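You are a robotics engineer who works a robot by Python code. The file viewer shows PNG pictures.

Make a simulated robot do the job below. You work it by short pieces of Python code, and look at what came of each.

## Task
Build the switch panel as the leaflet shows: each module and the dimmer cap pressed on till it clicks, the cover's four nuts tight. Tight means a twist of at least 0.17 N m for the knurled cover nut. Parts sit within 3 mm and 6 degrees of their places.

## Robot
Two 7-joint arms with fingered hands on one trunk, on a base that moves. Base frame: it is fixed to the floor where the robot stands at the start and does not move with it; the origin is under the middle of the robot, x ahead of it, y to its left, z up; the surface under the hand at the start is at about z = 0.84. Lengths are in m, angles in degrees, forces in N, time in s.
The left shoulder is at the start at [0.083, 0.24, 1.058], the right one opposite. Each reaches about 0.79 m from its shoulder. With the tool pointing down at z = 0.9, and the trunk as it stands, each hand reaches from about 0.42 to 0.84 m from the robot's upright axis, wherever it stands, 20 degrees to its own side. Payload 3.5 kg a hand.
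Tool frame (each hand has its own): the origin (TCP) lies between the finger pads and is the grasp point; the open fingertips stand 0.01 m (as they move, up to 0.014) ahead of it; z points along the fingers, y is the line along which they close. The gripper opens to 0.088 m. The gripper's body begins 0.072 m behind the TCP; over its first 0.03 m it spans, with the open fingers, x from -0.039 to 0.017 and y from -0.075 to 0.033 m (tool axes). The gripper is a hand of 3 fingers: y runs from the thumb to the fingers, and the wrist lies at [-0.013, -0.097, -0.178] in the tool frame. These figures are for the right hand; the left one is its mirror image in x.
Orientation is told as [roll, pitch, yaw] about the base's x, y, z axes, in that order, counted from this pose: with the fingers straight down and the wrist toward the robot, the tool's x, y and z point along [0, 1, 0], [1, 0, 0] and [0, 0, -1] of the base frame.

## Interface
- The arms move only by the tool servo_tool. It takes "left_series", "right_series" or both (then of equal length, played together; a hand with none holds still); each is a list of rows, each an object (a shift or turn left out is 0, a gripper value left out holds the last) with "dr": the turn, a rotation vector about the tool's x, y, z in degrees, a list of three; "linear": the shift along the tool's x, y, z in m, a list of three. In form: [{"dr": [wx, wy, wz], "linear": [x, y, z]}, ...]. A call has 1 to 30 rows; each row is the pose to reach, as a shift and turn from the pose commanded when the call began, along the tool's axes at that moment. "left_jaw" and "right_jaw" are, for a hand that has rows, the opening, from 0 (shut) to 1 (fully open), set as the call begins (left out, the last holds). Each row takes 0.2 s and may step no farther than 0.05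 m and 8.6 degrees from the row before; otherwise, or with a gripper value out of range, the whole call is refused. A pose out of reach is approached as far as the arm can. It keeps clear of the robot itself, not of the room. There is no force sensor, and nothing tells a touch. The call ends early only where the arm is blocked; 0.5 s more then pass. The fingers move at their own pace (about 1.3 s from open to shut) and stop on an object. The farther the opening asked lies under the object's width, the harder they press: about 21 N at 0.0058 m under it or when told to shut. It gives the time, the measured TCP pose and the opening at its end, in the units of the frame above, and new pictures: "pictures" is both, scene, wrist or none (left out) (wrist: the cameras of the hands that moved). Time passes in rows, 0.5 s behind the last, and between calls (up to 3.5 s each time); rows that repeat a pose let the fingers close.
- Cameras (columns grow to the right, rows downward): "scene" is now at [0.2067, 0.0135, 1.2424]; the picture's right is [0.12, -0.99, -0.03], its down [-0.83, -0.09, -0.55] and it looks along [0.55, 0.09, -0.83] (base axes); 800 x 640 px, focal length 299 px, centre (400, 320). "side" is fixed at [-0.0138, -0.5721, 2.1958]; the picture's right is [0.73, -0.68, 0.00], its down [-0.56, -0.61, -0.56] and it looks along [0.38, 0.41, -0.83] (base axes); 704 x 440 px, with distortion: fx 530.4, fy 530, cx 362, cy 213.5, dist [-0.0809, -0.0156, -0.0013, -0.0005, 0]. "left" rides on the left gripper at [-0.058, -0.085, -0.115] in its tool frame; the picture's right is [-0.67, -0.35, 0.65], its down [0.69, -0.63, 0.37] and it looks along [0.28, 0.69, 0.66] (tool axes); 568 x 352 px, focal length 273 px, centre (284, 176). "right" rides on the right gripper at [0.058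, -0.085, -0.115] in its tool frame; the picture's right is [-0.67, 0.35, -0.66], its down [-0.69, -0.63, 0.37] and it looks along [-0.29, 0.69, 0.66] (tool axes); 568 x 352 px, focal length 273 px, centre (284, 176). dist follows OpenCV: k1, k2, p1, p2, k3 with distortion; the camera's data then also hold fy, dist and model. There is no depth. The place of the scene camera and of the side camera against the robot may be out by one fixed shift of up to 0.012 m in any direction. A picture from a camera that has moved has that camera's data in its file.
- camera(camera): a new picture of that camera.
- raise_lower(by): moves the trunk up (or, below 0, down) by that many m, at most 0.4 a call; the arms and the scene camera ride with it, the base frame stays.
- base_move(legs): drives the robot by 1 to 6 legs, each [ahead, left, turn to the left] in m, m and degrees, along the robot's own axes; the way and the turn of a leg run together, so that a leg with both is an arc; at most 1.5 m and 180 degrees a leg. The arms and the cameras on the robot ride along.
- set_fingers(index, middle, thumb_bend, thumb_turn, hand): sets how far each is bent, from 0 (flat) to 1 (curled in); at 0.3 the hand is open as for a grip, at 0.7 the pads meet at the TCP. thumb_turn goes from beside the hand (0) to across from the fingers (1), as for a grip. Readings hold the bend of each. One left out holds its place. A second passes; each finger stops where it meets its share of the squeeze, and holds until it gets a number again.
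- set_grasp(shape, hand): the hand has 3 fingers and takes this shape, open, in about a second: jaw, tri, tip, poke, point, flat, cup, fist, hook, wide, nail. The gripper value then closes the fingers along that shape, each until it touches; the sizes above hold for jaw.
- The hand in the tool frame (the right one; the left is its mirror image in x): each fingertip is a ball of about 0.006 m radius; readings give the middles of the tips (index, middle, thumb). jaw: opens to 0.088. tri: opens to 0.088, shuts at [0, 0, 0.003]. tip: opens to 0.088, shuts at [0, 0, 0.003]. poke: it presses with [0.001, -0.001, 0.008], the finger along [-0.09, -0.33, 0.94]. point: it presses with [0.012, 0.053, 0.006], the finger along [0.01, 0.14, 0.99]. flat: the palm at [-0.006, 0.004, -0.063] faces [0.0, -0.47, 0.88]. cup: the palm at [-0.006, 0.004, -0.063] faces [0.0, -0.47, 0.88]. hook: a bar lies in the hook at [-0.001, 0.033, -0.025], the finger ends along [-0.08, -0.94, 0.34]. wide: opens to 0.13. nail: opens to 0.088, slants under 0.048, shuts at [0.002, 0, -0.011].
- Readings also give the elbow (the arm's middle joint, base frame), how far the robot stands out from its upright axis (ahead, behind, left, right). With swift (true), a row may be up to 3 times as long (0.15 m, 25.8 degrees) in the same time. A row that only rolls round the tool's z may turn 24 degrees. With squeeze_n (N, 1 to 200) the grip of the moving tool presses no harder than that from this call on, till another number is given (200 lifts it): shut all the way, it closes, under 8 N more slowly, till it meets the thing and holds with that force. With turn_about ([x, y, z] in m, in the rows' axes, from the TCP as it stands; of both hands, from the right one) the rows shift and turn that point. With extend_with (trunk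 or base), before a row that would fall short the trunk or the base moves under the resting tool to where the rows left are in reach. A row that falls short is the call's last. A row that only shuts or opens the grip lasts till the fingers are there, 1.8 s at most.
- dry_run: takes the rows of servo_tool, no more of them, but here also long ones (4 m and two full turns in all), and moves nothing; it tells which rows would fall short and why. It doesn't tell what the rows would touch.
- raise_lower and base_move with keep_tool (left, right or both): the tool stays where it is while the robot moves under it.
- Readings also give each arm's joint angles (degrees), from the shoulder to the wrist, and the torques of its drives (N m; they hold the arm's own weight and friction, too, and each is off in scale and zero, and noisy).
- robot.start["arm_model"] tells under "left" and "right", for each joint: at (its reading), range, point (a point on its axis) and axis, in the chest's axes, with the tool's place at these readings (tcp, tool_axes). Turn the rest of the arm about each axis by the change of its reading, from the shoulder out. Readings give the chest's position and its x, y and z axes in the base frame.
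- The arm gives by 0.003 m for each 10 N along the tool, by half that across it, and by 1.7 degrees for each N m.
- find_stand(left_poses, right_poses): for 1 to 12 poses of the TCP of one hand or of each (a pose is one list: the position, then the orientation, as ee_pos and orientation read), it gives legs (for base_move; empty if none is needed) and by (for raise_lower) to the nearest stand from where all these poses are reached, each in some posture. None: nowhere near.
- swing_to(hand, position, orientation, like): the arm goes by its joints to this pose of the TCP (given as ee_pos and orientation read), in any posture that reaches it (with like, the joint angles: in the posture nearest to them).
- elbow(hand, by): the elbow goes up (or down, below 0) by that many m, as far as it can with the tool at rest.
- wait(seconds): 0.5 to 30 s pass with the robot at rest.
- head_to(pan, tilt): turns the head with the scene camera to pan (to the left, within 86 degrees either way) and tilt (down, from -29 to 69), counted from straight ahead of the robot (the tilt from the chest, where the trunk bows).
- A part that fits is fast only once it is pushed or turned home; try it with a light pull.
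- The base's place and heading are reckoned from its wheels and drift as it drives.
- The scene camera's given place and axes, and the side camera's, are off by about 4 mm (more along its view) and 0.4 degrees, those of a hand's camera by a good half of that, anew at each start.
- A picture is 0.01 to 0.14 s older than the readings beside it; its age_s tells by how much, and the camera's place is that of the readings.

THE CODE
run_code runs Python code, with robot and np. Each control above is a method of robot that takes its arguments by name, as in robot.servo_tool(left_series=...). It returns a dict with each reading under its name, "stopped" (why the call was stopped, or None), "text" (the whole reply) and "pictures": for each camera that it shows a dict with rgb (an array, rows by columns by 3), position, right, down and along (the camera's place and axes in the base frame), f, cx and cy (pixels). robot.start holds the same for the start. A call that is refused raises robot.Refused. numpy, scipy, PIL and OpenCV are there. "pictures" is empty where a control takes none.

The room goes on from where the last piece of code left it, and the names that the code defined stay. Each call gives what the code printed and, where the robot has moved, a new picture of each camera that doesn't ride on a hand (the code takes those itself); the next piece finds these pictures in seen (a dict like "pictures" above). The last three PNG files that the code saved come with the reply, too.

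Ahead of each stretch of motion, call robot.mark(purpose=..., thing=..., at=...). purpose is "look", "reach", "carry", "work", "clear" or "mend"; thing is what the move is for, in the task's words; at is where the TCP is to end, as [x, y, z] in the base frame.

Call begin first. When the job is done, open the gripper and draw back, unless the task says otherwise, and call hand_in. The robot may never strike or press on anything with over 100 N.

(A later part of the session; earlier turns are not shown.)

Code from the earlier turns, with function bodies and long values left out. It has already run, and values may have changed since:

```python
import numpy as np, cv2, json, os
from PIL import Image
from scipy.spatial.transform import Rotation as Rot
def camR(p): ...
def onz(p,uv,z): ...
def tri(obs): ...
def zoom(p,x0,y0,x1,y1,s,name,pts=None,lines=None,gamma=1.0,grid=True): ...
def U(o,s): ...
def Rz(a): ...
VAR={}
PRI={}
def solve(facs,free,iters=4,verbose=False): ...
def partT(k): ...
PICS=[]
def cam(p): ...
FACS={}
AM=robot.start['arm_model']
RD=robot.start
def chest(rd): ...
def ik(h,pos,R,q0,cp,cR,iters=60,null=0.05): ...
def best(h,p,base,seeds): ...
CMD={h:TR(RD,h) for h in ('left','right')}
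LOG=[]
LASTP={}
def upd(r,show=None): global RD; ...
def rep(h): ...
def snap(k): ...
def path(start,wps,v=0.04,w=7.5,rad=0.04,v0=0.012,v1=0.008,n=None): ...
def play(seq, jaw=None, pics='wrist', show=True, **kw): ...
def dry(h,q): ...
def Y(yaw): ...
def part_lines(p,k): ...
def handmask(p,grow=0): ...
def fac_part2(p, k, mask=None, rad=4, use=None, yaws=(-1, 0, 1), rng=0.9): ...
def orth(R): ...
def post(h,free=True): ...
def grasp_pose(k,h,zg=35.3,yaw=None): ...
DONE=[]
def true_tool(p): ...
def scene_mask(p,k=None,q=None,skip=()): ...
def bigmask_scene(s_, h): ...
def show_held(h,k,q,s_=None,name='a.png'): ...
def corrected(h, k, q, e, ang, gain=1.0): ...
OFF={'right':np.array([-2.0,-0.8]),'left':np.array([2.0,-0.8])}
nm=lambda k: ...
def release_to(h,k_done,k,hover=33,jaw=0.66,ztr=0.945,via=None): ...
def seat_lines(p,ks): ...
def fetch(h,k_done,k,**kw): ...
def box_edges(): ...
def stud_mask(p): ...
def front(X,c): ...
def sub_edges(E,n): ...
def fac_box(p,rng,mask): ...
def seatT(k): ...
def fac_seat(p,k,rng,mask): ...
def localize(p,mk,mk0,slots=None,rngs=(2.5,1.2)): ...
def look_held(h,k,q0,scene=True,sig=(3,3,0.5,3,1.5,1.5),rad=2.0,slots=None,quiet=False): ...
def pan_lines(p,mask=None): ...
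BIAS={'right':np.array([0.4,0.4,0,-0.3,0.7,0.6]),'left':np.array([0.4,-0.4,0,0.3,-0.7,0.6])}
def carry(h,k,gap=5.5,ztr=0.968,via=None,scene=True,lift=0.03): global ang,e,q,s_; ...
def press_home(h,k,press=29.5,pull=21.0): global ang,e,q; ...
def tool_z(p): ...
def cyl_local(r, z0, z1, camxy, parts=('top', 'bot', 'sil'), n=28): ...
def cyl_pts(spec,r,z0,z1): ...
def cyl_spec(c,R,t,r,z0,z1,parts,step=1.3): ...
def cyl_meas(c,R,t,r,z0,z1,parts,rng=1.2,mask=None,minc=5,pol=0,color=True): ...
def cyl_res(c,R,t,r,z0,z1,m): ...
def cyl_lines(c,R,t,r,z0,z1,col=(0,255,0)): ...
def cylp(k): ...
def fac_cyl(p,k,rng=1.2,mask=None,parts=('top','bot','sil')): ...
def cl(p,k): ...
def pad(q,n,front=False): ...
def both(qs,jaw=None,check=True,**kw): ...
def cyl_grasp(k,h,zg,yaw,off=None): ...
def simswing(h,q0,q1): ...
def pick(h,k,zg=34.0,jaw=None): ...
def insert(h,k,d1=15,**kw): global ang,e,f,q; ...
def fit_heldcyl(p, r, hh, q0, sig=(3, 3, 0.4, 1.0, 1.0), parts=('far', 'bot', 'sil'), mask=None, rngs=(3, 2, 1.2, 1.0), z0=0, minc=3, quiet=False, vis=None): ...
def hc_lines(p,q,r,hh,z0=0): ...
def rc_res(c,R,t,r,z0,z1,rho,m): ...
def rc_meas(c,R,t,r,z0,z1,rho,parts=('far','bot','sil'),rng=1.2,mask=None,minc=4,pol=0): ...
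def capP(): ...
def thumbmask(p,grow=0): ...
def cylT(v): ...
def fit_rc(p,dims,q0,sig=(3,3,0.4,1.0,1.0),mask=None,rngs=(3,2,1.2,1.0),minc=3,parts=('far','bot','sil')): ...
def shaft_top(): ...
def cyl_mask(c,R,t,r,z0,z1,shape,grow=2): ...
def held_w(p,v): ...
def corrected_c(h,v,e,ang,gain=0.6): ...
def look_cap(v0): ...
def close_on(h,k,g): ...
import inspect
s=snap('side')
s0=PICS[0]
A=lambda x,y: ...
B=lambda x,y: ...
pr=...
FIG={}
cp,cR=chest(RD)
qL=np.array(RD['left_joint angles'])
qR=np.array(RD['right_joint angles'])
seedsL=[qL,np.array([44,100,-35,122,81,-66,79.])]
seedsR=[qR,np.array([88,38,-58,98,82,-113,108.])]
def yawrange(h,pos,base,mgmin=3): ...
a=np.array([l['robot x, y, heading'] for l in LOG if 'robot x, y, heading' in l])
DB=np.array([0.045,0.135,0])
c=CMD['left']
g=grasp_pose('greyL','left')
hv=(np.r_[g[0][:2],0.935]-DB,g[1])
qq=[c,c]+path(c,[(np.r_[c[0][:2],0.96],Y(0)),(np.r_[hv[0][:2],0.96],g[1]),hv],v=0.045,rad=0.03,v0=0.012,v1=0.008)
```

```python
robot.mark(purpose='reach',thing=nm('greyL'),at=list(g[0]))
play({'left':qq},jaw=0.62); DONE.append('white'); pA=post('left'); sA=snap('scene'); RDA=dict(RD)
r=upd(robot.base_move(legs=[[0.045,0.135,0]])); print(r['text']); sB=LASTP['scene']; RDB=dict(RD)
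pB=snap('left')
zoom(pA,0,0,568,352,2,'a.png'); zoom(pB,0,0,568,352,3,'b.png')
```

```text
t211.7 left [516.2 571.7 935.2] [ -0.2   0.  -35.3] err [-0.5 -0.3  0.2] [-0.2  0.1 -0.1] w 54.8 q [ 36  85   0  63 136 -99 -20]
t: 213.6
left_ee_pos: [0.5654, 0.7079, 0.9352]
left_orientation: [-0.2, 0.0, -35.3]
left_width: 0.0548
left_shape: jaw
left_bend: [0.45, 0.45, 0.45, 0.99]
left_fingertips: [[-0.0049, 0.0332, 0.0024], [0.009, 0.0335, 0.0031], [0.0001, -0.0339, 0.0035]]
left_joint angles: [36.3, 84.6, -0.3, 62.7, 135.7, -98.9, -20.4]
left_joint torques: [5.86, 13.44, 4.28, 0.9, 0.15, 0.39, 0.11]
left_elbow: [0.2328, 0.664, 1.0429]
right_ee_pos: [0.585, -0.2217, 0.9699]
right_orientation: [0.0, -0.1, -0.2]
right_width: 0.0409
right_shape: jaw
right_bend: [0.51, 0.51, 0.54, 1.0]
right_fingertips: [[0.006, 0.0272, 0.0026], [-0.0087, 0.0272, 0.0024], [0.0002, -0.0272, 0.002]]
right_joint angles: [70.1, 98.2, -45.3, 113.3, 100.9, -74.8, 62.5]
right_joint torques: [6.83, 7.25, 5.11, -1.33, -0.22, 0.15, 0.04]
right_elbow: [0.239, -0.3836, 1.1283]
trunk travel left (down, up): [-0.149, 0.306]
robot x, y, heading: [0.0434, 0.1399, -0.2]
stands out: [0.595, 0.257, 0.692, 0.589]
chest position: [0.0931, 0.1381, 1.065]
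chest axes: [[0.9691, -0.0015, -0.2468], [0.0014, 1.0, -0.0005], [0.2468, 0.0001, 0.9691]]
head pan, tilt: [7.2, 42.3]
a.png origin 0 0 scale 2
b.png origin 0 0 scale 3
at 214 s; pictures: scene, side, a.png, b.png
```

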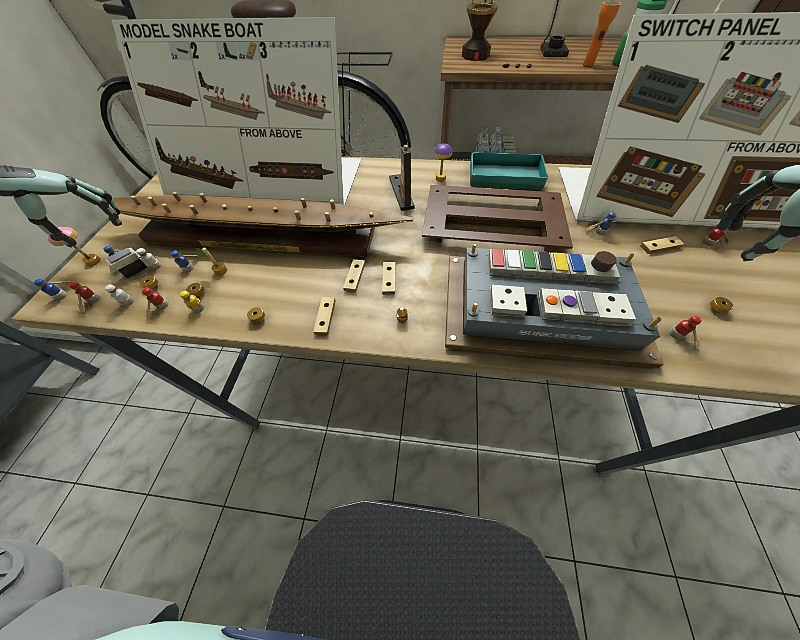

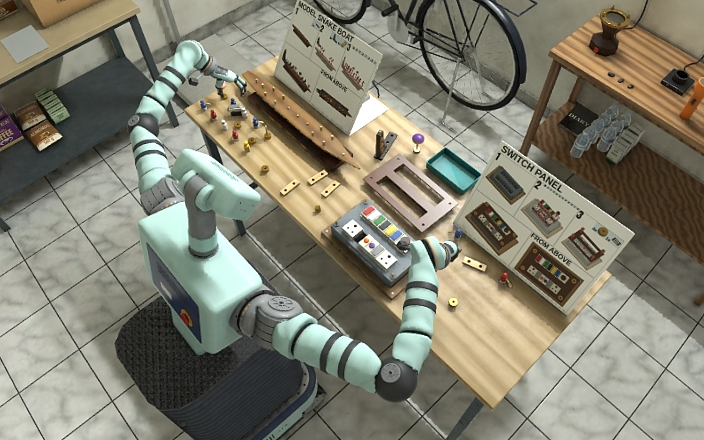

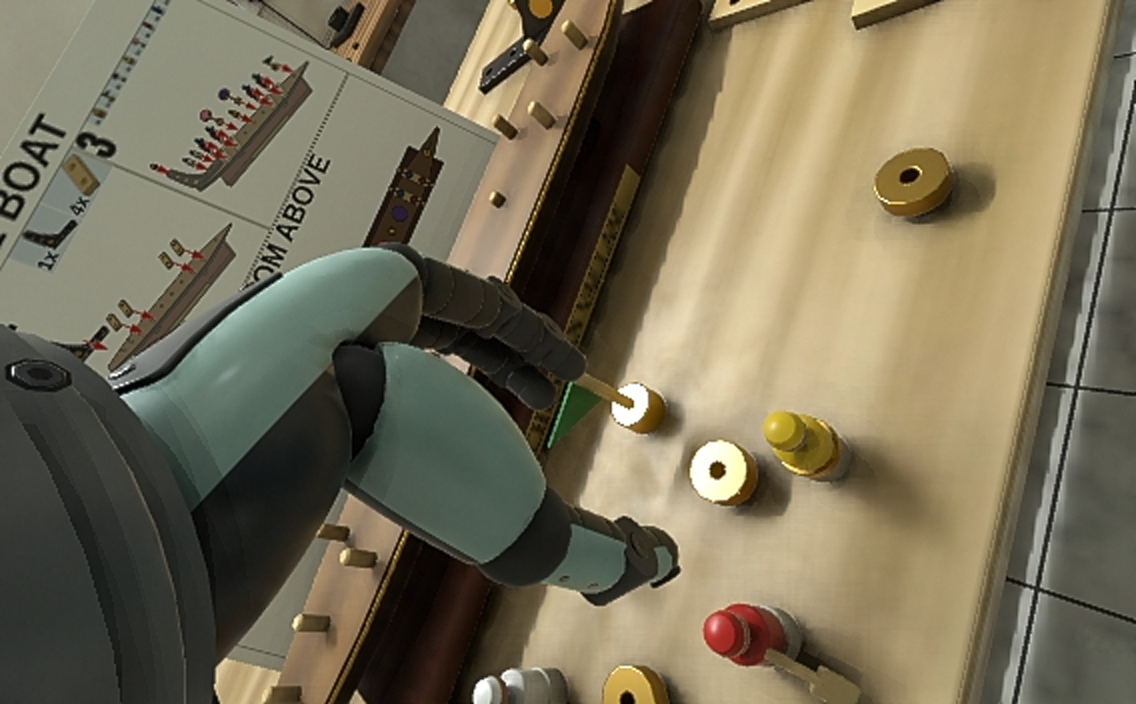

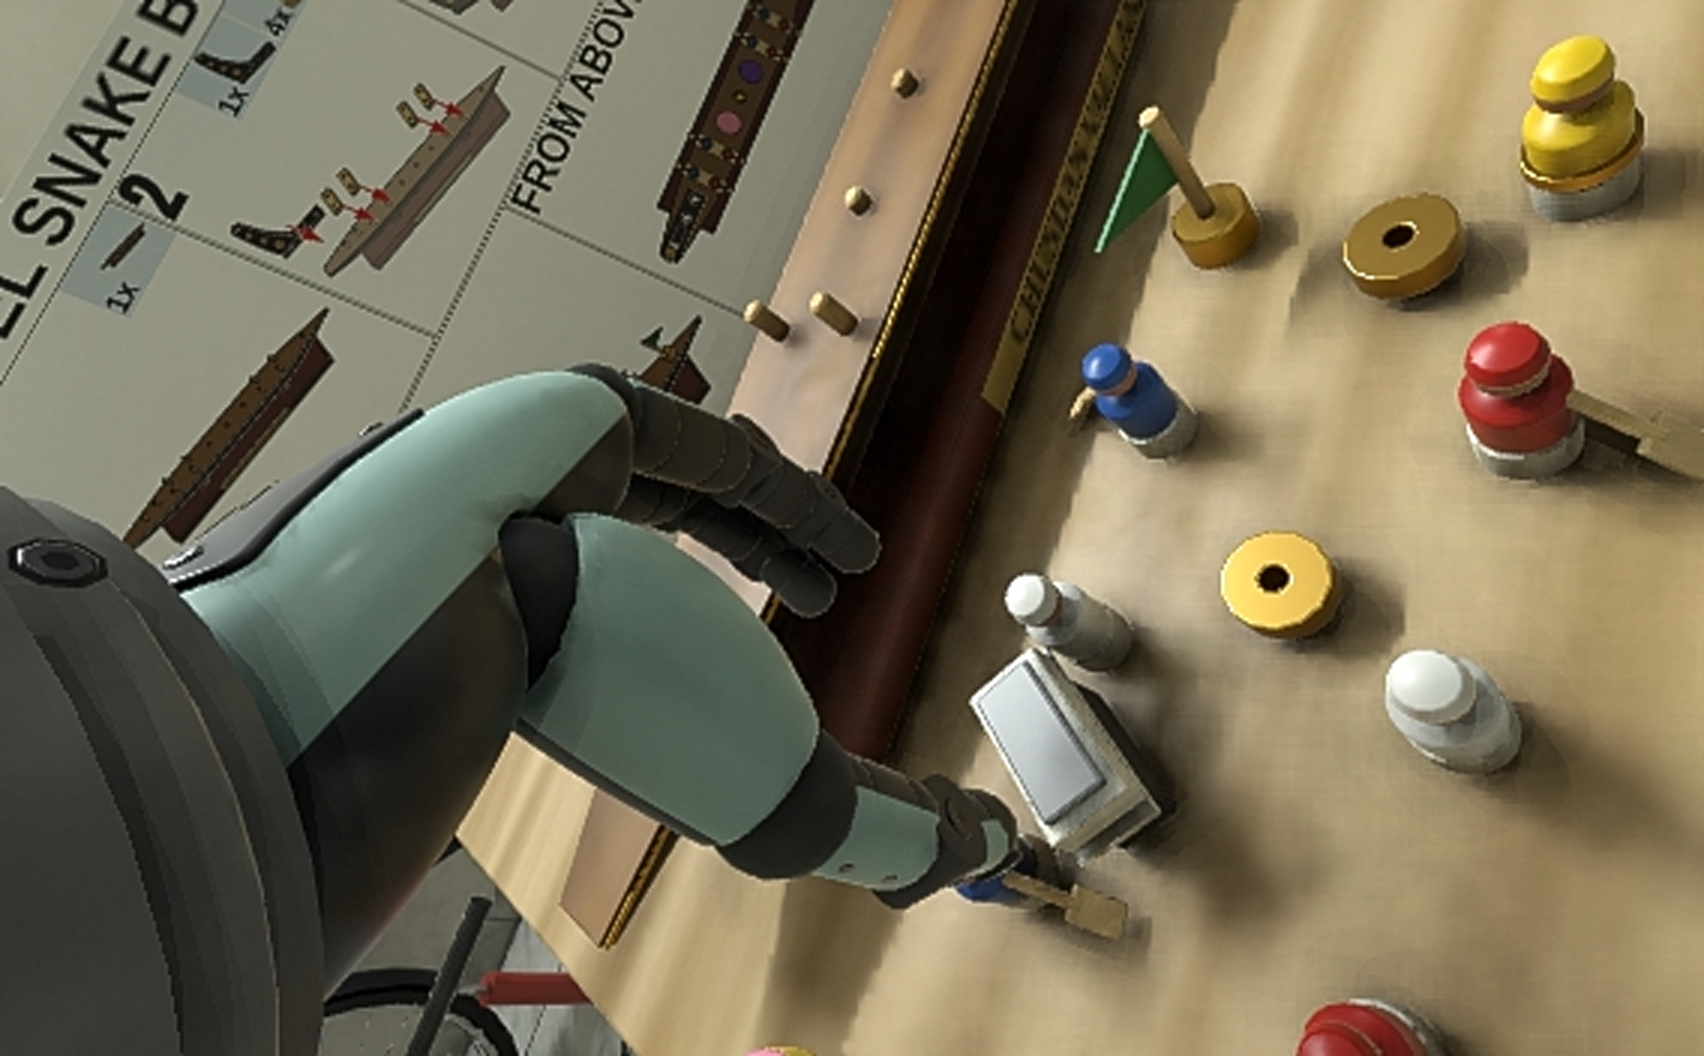

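```python
mA=scene_mask(sA); FA=localize(sA,mA,np.zeros_like(mA)); print('A',VAR['n%d'%sA['_id']].round(2),[len(x['m']['I']) for x in FA])
zoom(sB,430,225,680,375,6,'a.png',lines=pan_lines(sB))
# odometry step from all readings
keys=['left_ee_pos','right_ee_pos','left_elbow','right_elbow','chest position']
P0=np.array([RDA[k] for k in keys]+[sA['position'],pA['_raw'][0]]); P1=np.array([RDB[k] for k in keys]+[sB['position'],pB['position']])
print(((P1-P0)*1000).round(1))
for a,b in [(camR(sA),camR(sB)),(pA['_raw'][1],camR(pB)),(chest(RDA)[1],chest(RDB)[1])]: print(np.degrees(Rot.from_matrix(orth(b)@orth(a).T).as_rotvec()).round(2))
```

```text
A [-0.03  0.02 -0.03 -0.   -0.01 -0.  ] [10, 42, 39, 13, 13, 22, 12, 12, 9, 12, 16, 25, 44, 12]
a.png origin 430 225 scale 6
[[ 49.2 136.2   0. ]
 [ 46.  137.1   0.7]
 [ 47.1 135.7  -2.1]
 [ 44.1 135.1   1.6]
 [ 45.9 137.9  -0.8]
 [ 46.5 137.2   0. ]
 [ 47.5 136.4   0.3]]
[ 0.01 -0.01 -0.08]
[-0.02 -0.08 -0.13]
[ 0.   -0.01 -0.08]
at 214 s; pictures: a.png
```

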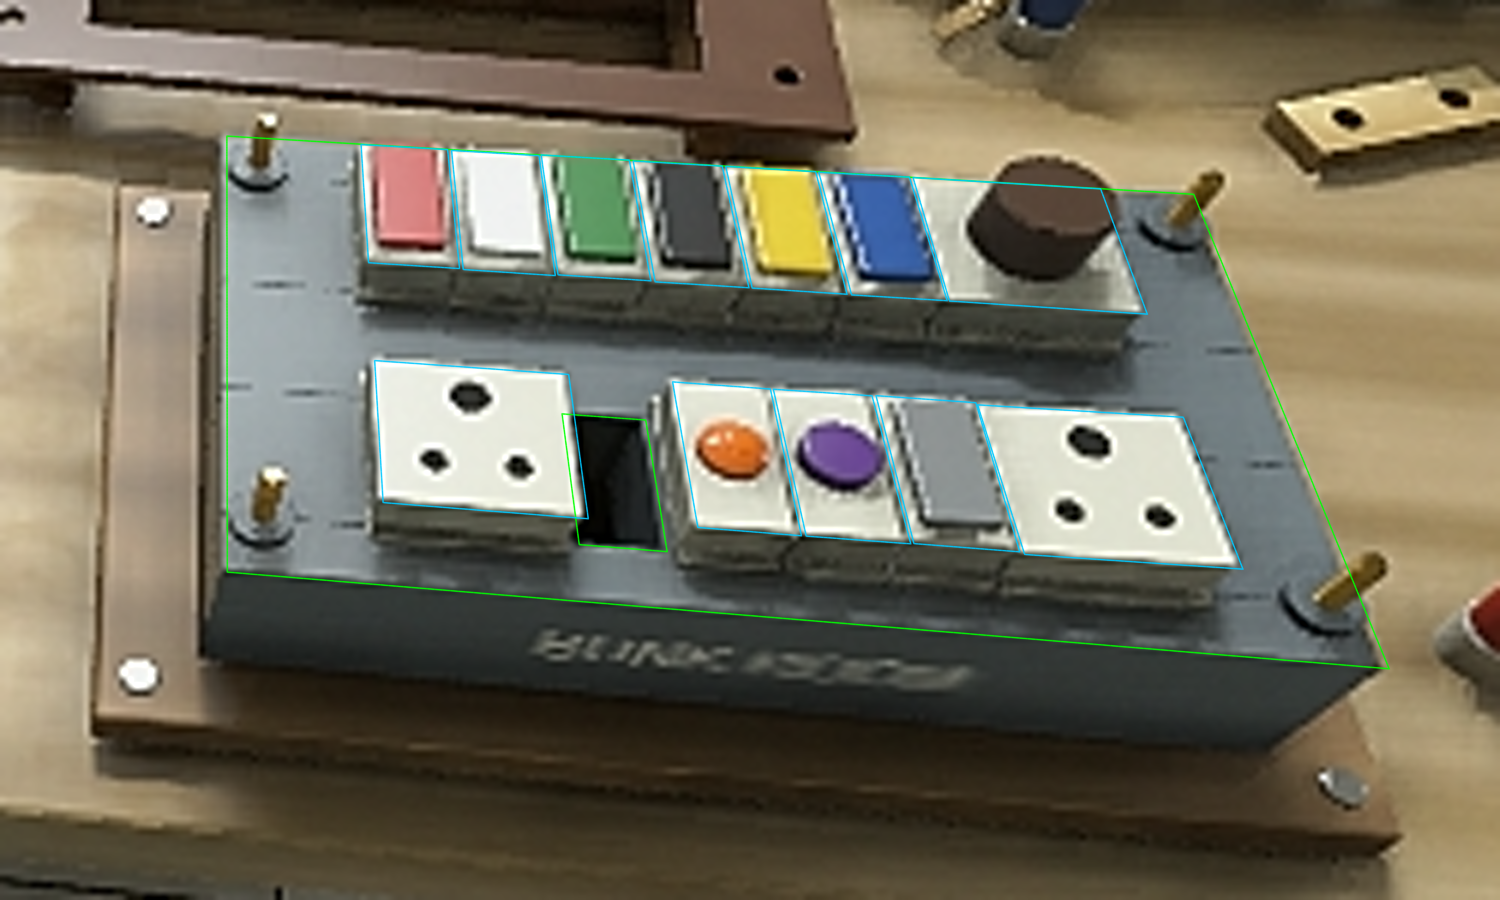

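```python
Ro=Rz(-0.085); to=np.array(sB['position'])-Ro@np.array(sA['position']); to[2]=0
for h in CMD: CMD[h]=(Ro@CMD[h][0]+to,Ro@CMD[h][1]); rep(h)
post('left')
# stand error from the scene picture
nk='n%d'%sB['_id']; PRI[nk]=(np.zeros(6),np.array([2,2,2,.3,.3,.3])); mB=scene_mask(sB); FB=localize(sB,mB,np.zeros_like(mB),rngs=(1.5,1.2,1.0))
VAR[nk][:]=0; PRI[nk]=(np.zeros(6),np.array([.2,.2,.2,.03,.03,.03]))
pan0=VAR['pan'].copy(); pri0=PRI['pan']; PRI['pan']=(pan0,np.array([3,3,0.05,0.3])); print(solve(FB,['pan',nk])); print('pan shift',(VAR['pan']-pan0).round(2),VAR[nk].round(2)); pan1=VAR['pan'].copy(); VAR['pan'][:]=pan0; PRI['pan']=pri0
q=fac_part2(pB,'greyL',handmask(pB),rad=5,yaws=(-3,-2,-1,0,1,2,3))
zoom(pB,290,170,420,330,7,'a.png',lines=part_lines(pB,'greyL'))
```

```text
t213.6 left [565.4 707.9 935.2] [ -0.2   0.  -35.3] err [ 1.3 -0.8  0.2] [-0.2  0.1 -0. ] w 54.8 q [ 36  85   0  63 136 -99 -20]
t213.6 right [ 585.  -221.7  969.9] [ 0.  -0.1 -0.2] err [-0.9  1.6 -0.1] [-0.  -0.1 -0.1] w 40.9 q [ 70  98 -45 113 101 -75  62]
{'pan': array([0.4116, 0.391 , 0.0498, 0.1201]), 'n119': array([0.1996, 0.1962, 0.1927, 0.0286, 0.0287, 0.0293])}
pan shift [ 0.64  0.99 -0.   -0.08] [ 0.   -0.   -0.01  0.    0.   -0.  ]
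greyL score 0.66 alone [564.31 709.64 839.98 -35.96] was [562.24 709.05 -35.19] n 185 rms 0.31
a.png origin 290 170 scale 7
at 214 s; pictures: a.png
```

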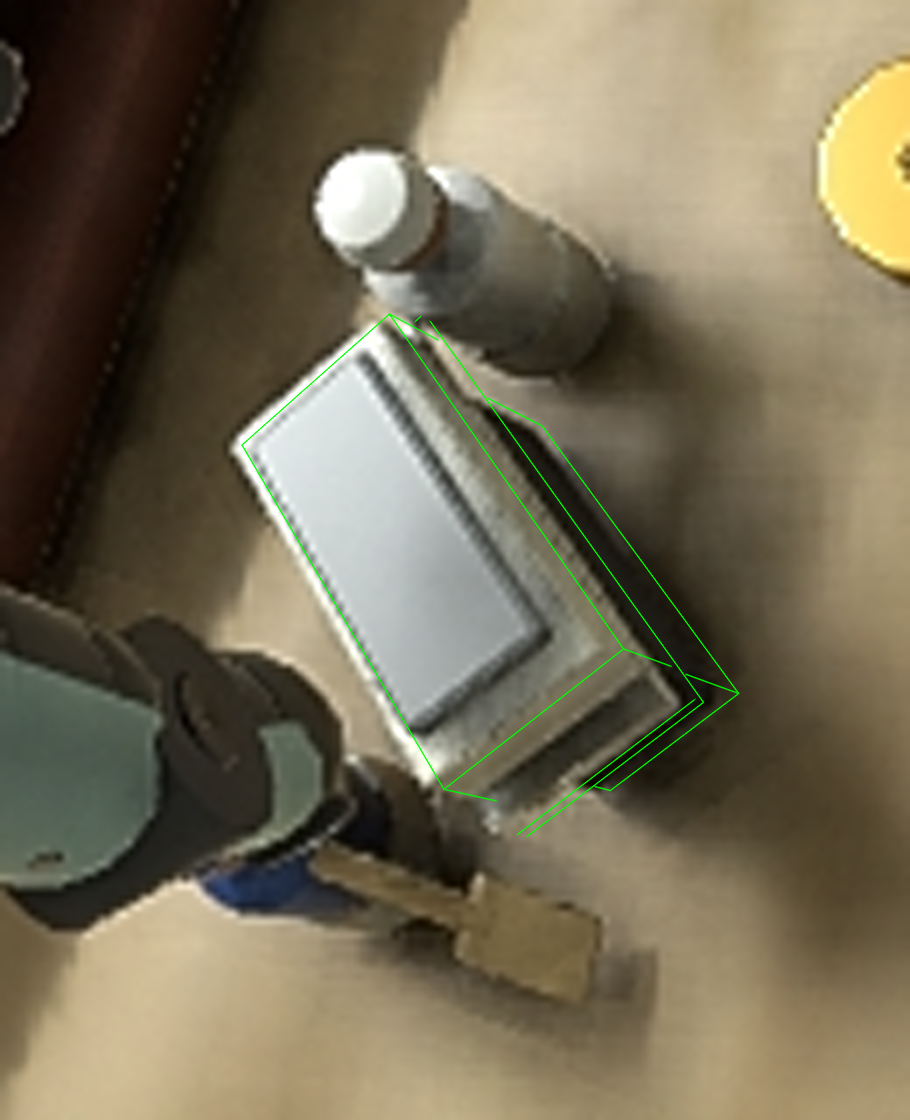

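```python
Rs_=Rz(pan1[3]-pan0[3]); ts_=np.r_[pan1[:2],0]/1000-Rs_@np.r_[pan0[:2],0]/1000
def shiftpic(p):
    p['position']=Rs_@np.array(p['position'])+ts_
    for k in('right','down','along'): p[k]=Rs_@np.array(p[k])
    if '_raw' in p: p['_raw']=(Rs_@p['_raw'][0]+ts_,Rs_@p['_raw'][1])
for p in PICS:
    if p['_id']<sB['_id']: shiftpic(p)
VAR['pan'][:]=[pan1[0],pan1[1],pan0[2],pan1[3]]; PRI['pan']=(VAR['pan'].copy(),pri0[1])
VAR['greyL'][:]=[*(Rs_@np.r_[VAR['greyL'][:2],0]+ts_*1000)[:2],VAR['greyL'][2]-0.08]; PRI['greyL']=(VAR['greyL'].copy(),PRI['greyL'][1])
_snap=snap
def snap(k):
    p=_snap(k)
    if k=='side': shiftpic(p)
    return p
solve([FACS[(pB['_id'],'greyL')]],['greyL']); print(VAR['greyL'])
u=U((290,170),7)
hB=u(362,200)
print('hat top',tri([(cam(pB),hB),(cam(pA),np.array([486,690])/2)]))
zoom(sB,95,225,175,290,12,'b.png',lines=part_lines(sB,'greyL'))
R,t=partT('greyL')
for z in(0.878,0.880,0.882,0.884):
    X=onz(cam(pB),hB,z)*1000; print(z,X.round(1),(R.T@(X-t)).round(1))
for nm_,uv,z in[('shoulder far',u(440,168),0.866),('shoulder near',u(372,300),0.866),('oar tip',u(595,930),0.85),('oar root',u(320,860),0.866),('hat l',u(314,210),0.879),('hat r',u(408,190),0.879)]:
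    X=onz(cam(pB),uv,z)*1000; print(nm_,X.round(1),(R.T@(X-t)).round(1))
print(OFF,BIAS)
```

```text
[563.9593 709.6488 -35.9201]
hat top (array([0.5801, 0.6765, 0.8778]), [array([0.1, 0. ]), array([-0., -0.])])
b.png origin 95 225 scale 12
0.878 [580.  676.6 878. ] [ 32.4 -17.4  37.4]
0.88 [578.6 677.  880. ] [ 31.1 -17.9  39.4]
0.882 [577.2 677.4 882. ] [ 29.7 -18.4  41.4]
0.884 [575.8 677.8 884. ] [ 28.3 -18.9  43.4]
shoulder far [579.7 668.6 866. ] [ 36.8 -24.   25.4]
shoulder near [582.9 685.3 866. ] [29.6 -8.6 25.4]
oar tip [545.7 739.4 850. ] [-32.2  13.4   9.4]
oar root [568.  743.2 866. ] [-16.4  29.5  25.4]
hat l [585. 679. 879.] [ 35.  -12.5  38.4]
hat r [574.1 674.6 879. ] [ 28.8 -22.4  38.4]
{'right': array([-2. , -0.8]), 'left': array([ 2. , -0.8])} {'right': array([ 0.4,  0.4,  0. , -0.3,  0.7,  0.6]), 'left': array([-0.3, -0.6,  0. ,  0.3, -0.9,  0.7])}
at 214 s; pictures: b.png
```

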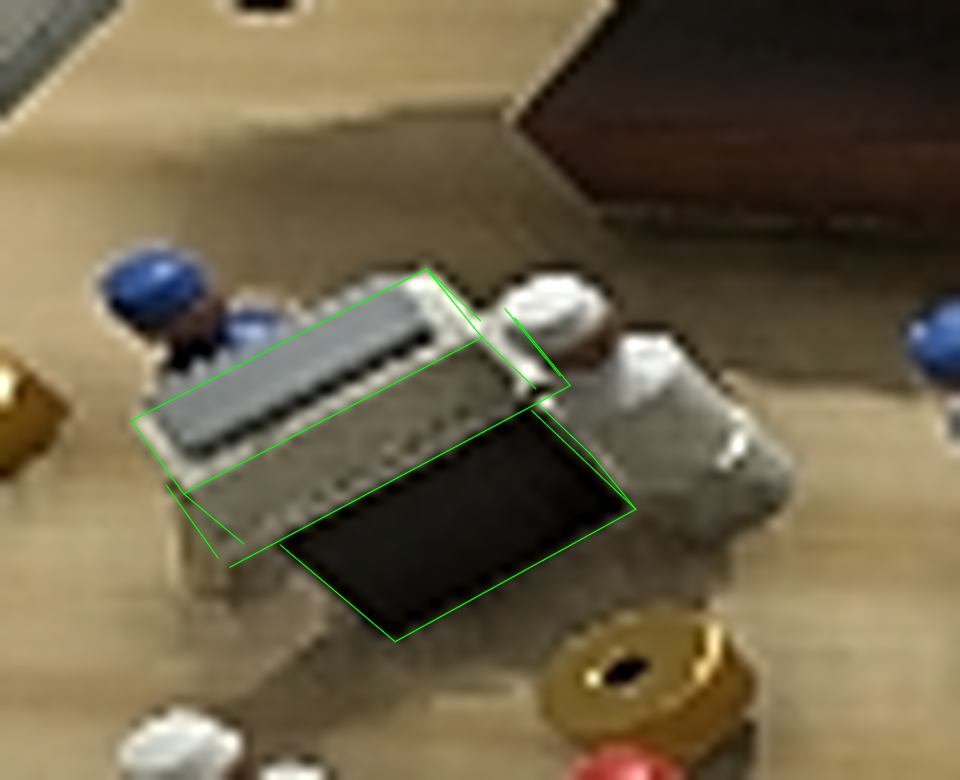

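```python
OFF['left']=np.array([-0.2,-0.8]); LASTP['left']=pB
pick('left','greyL',zg=34.3); OFF['left']=np.array([2.,-0.8])
p=LASTP['left']; zoom(p,188,90,420,330,4,'a.png')
```

```text
t215.2 left [565.5 707.9 875.9] [ -0.2  -0.1 -35.8] err [ 0.8 -1.4  1. ] [-0.2  0.   0.2] w 54.8 q [ 32  79   1  63 131 -93 -26]
greyL score 0.57 alone [563.48 710.39 841.19 -36.25] was [563.96 709.64 -35.95] n 146 rms 0.27
c.png origin 188 120 scale 5
t216.5 left [564.5 709.6 876.2] [ -0.1  -0.1 -35.8] err [-0.2  0.3  1.3] [-0.1 -0.   0.2] w 37.0 q [ 31  79   1  63 131 -93 -26]
[[-5.1, 23.3, 2.4], [8.9, 23.4, 3.4], [0.1, -27.4, 1.8]] [0.55, 0.54, 0.52, 1.0]
held greyL [ -2.13   0.74 -35.06   1.37  -0.26   0.17] score 0.61 n 142 rms 0.27
a.png origin 188 90 scale 4
at 216 s; pictures: scene, side, c.png, a.png
```

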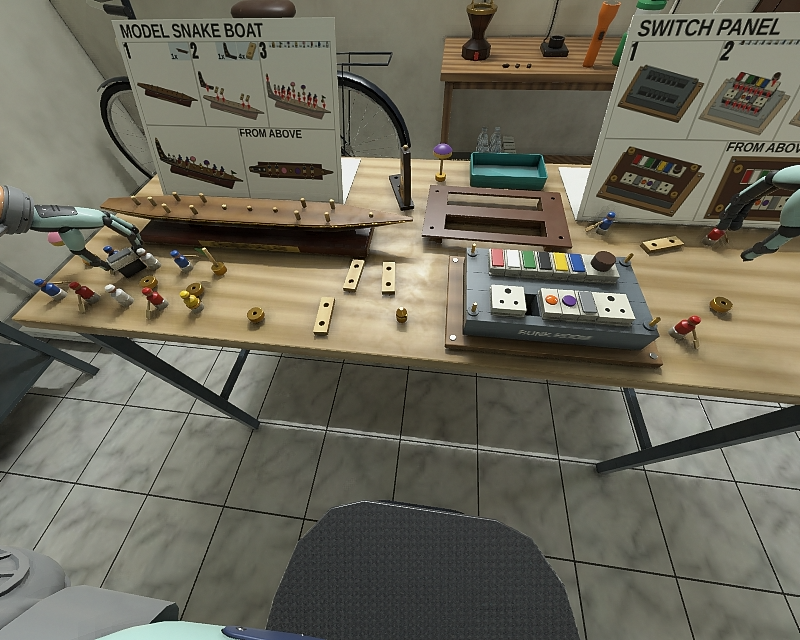

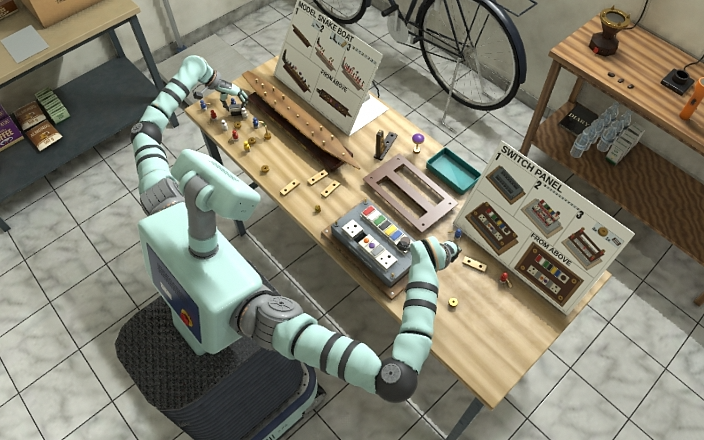

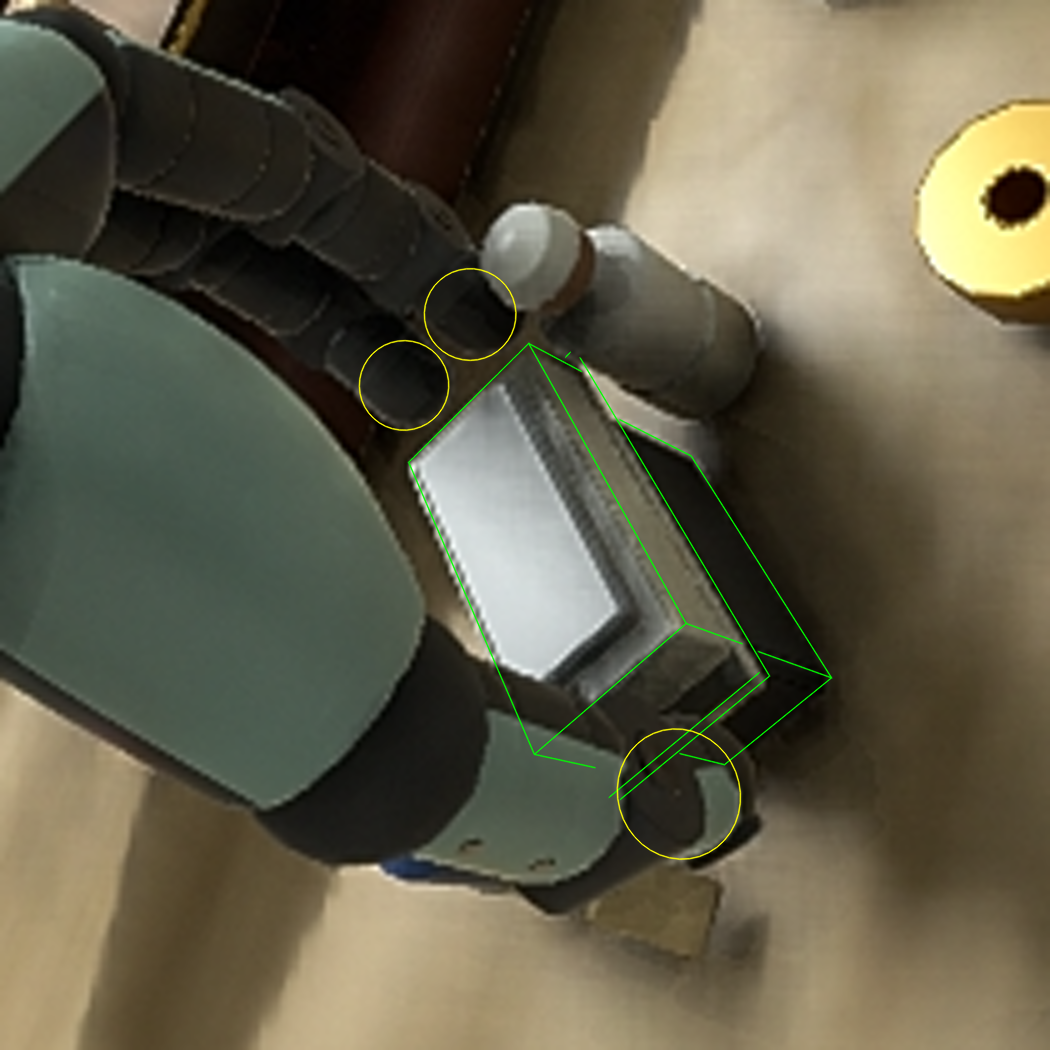

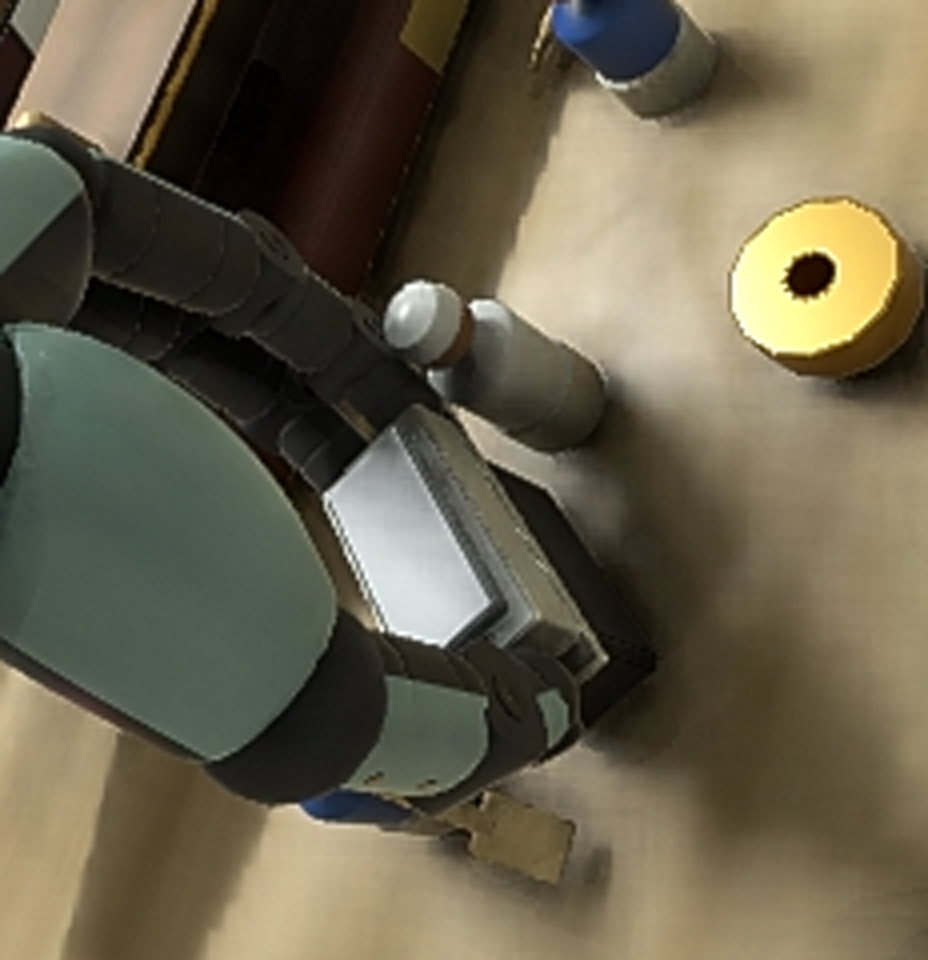

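```python
carry('left','greyL')
```

```text
t222.1 left [517.3  13.  933.3] [ 1.2 -0.7 -1.9] err [ 0.1 -0.2  0.8] [ 0.   0.1 -0.2] w 33.3 q [ 110   18  -72   97  100 -121  139]
[[-4.7, 22.1, 3.0], [9.799999999999999, 22.9, 3.1], [-0.9, -26.8, 2.2]] [0.55, 0.55, 0.55, 1.0]
greyL held [ -2.45   0.86 -35.23   2.47  -0.83   1.39] foot-slot [-0.35  1.62  7.24] ang [0.31 0.67 0.6 ] n [-0.71  0.16 -0.48  0.04  0.05  0.08] npts [2, 165, 430, 162, 54]
a.png origin 208 140 scale 5
a.png origin 503 258 scale 12
at 222 s; pictures: scene, side, a.png
```

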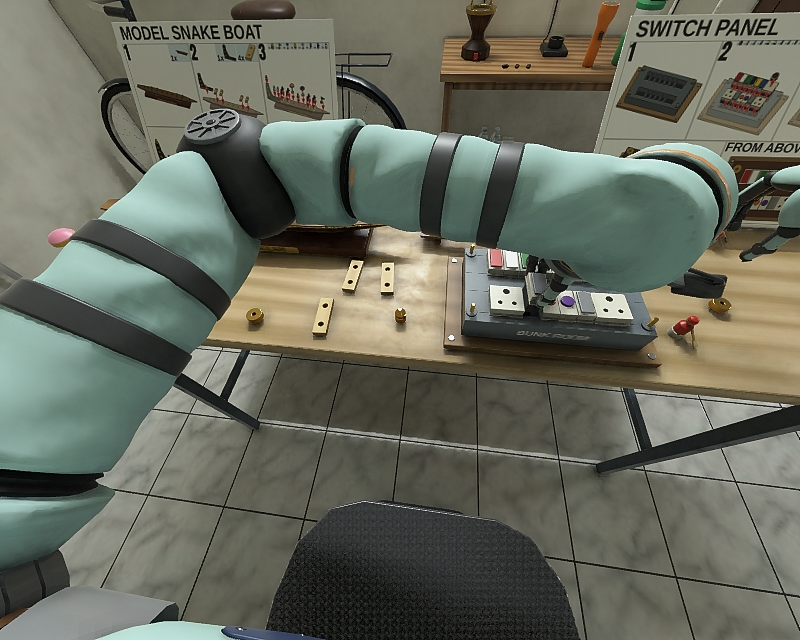

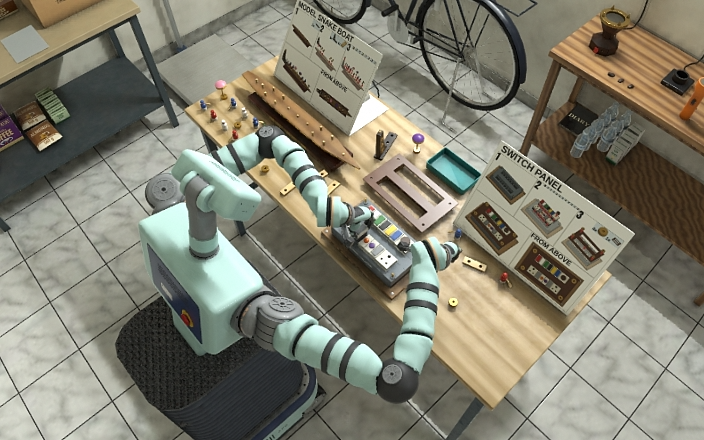

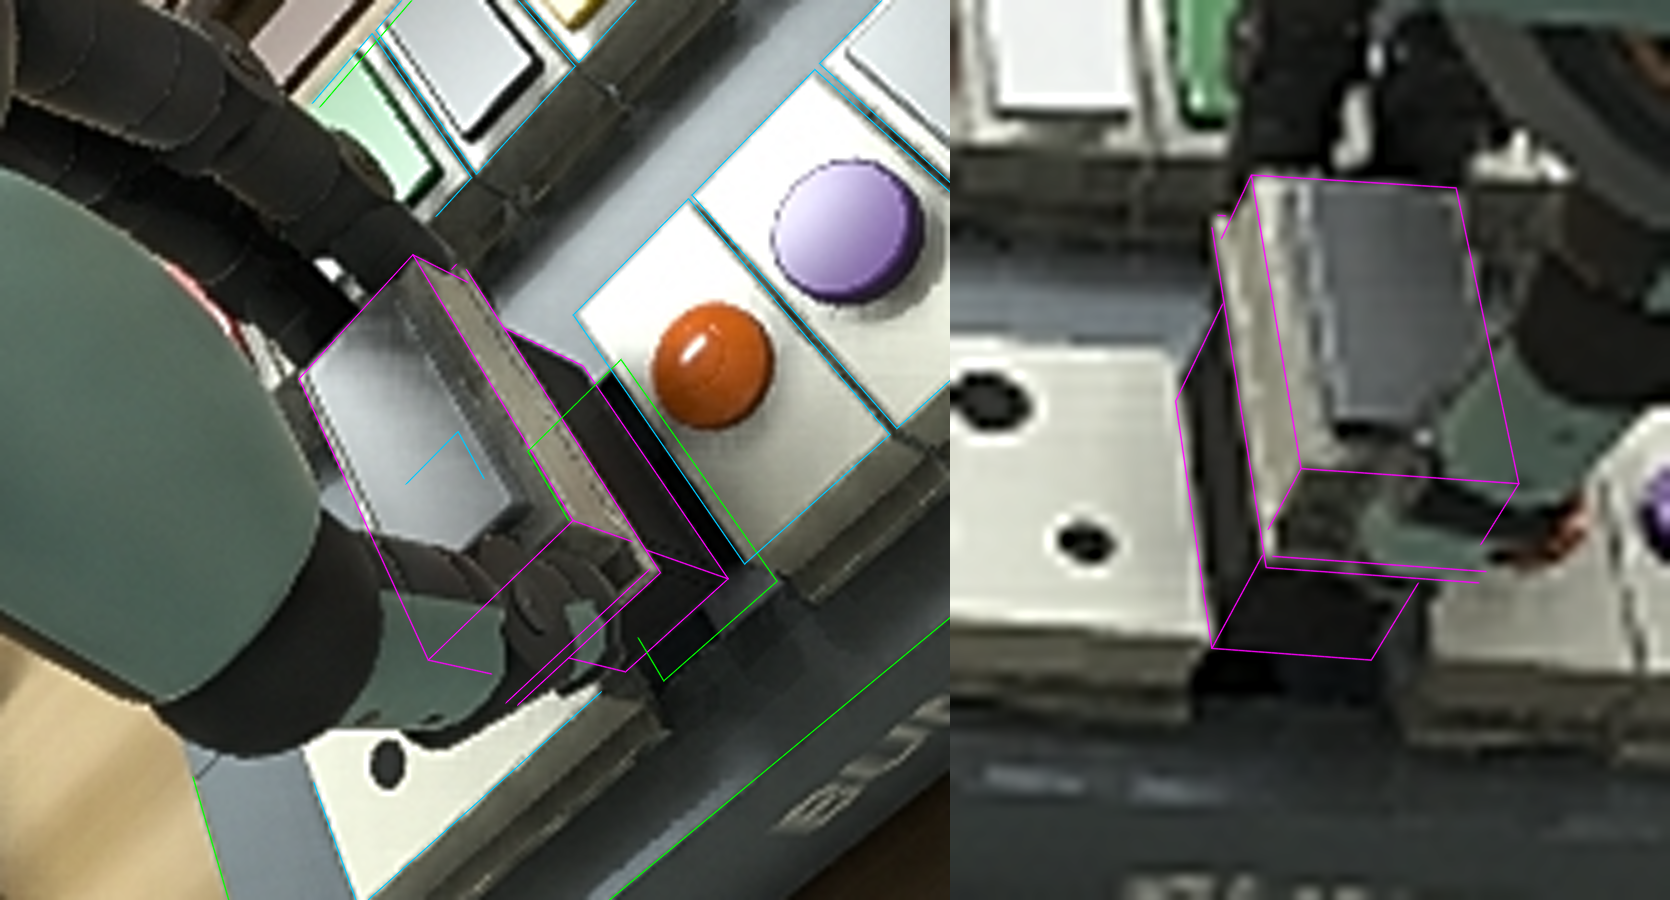

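```python
insert('left','greyL',press=31)
```

```text
t223.6 left [516.7  11.4 912.9] [ 0.8 -1.3 -2.5] err [-0.5 -0.3  2.7] [-0.2  0.1 -0.2] w 33.3 q [ 108   17  -74   98   96 -119  139]
torque change [-0.9  0.5 -0.8 -0.3 -0.2 -0.1 -0. ]
greyL held [ -2.43   0.72 -35.55   2.24  -0.91   1.48] foot-slot [ -0.08  -0.7  -14.41] ang [-0.2   0.07 -0.25] n [-0.32 -0.06  0.03  0.03  0.03  0.04] npts [0, 159, 403, 47]
t225.4 left [517.2  11.7 905.2] [ 0.8 -1.2 -2.3] err [-0.  0.  1.] [-0.1  0.2  0. ] w 32.6 q [ 106   17  -74   98   94 -120  139]
[[-4.5, 21.9, 2.6], [9.8, 22.6, 2.4], [-0.1, -26.3, 2.1]] torque change [ 3.9  0.6  2.6  0.4 -1.  -0.5  0.1]
greyL held [ -2.47   0.98 -35.67   2.2   -1.22   1.5 ] foot-slot [ -0.74   0.25 -22.4 ] ang [-0.42  0.3  -0.12] n [0.15 0.35 0.18 0.   0.03 0.09] npts [0, 133, 362, 49]
a.png origin 208 140 scale 5
at 225 s; pictures: scene, side, a.png
```

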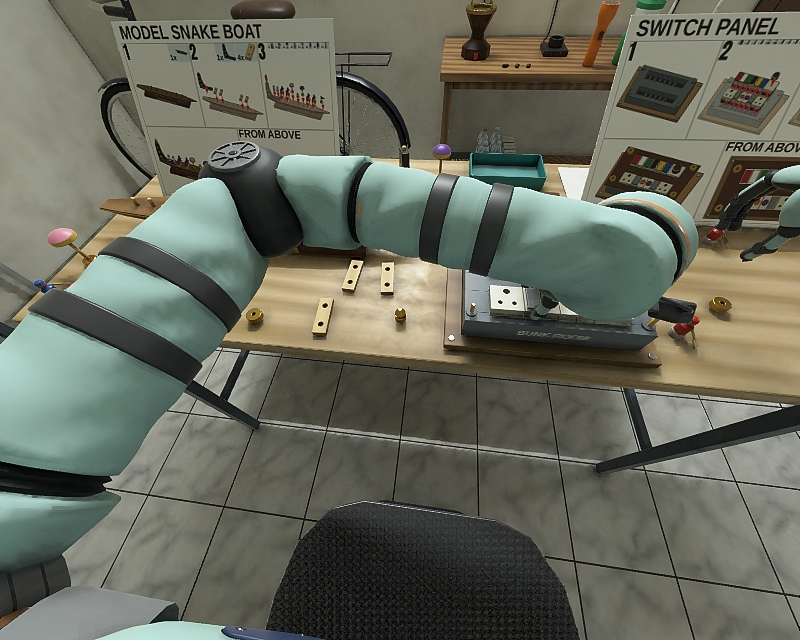

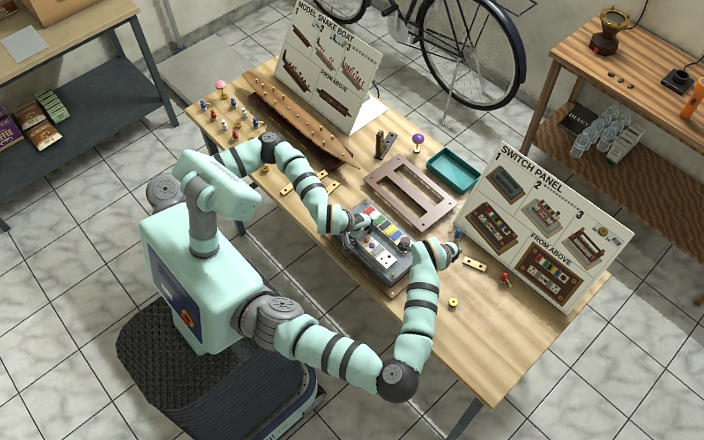

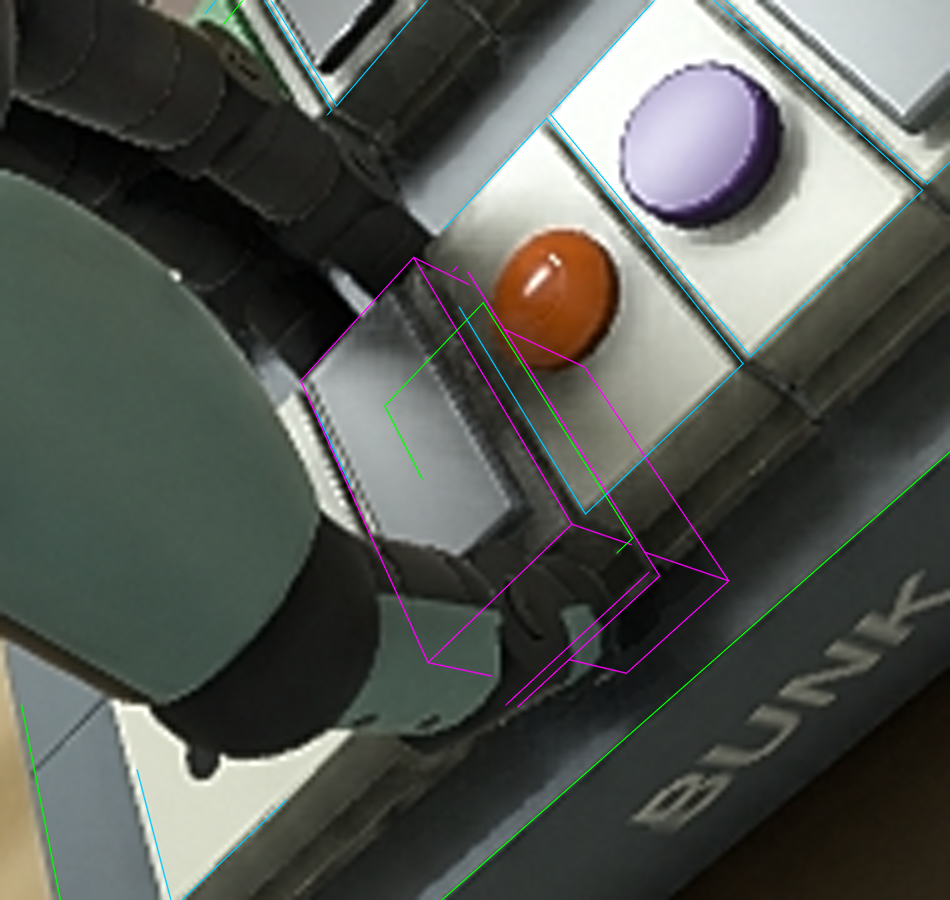

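```python
p=LASTP['left']; p2=snap('left'); s=snap('scene')
a=zoom(p2,285,205,375,285,10,'a.png',gamma=0.55); b=zoom(PICS[115],285,205,375,285,10,'a.png',gamma=0.55)
Image.fromarray(np.hstack([a,b])).save('a.png')
zoom(s,485,280,585,335,14,'b.png',gamma=0.7)
print([(l['t'],np.round(l['left_ee_pos'][2],4)) for l in LOG[-12:] if 'left_ee_pos' in l])
for i in(115,p['_id']): print(PICS[i]['_T_'][0],PICS[i]['_cmd'],PICS[i]['_raw'][0], true_tool(PICS[i])[1])
print(CMD['left'][0])
```

```text
a.png origin 285 205 scale 10
a.png origin 285 205 scale 10
b.png origin 485 280 scale 14
[(197.7, np.float64(0.875)), (199.0, np.float64(0.8753)), (203.2, np.float64(0.9337)), (204.4, np.float64(0.9115)), (206.1, np.float64(0.9029)), (211.7, np.float64(0.9352)), (213.6, np.float64(0.9352)), (215.2, np.float64(0.8759)), (216.5, np.float64(0.8762)), (222.1, np.float64(0.9333)), (223.6, np.float64(0.9129)), (225.4, np.float64(0.9052))]
[0.5912 0.0344 0.9046] None [ 0.504  -0.0282  1.0163] [591.713   35.4305 904.0664]
[0.5164 0.0126 0.9055] None [ 0.4258 -0.0447  1.0175] [516.2455  12.7532 905.1701]
[0.5172 0.0117 0.9042]
at 225 s; pictures: a.png, b.png
```

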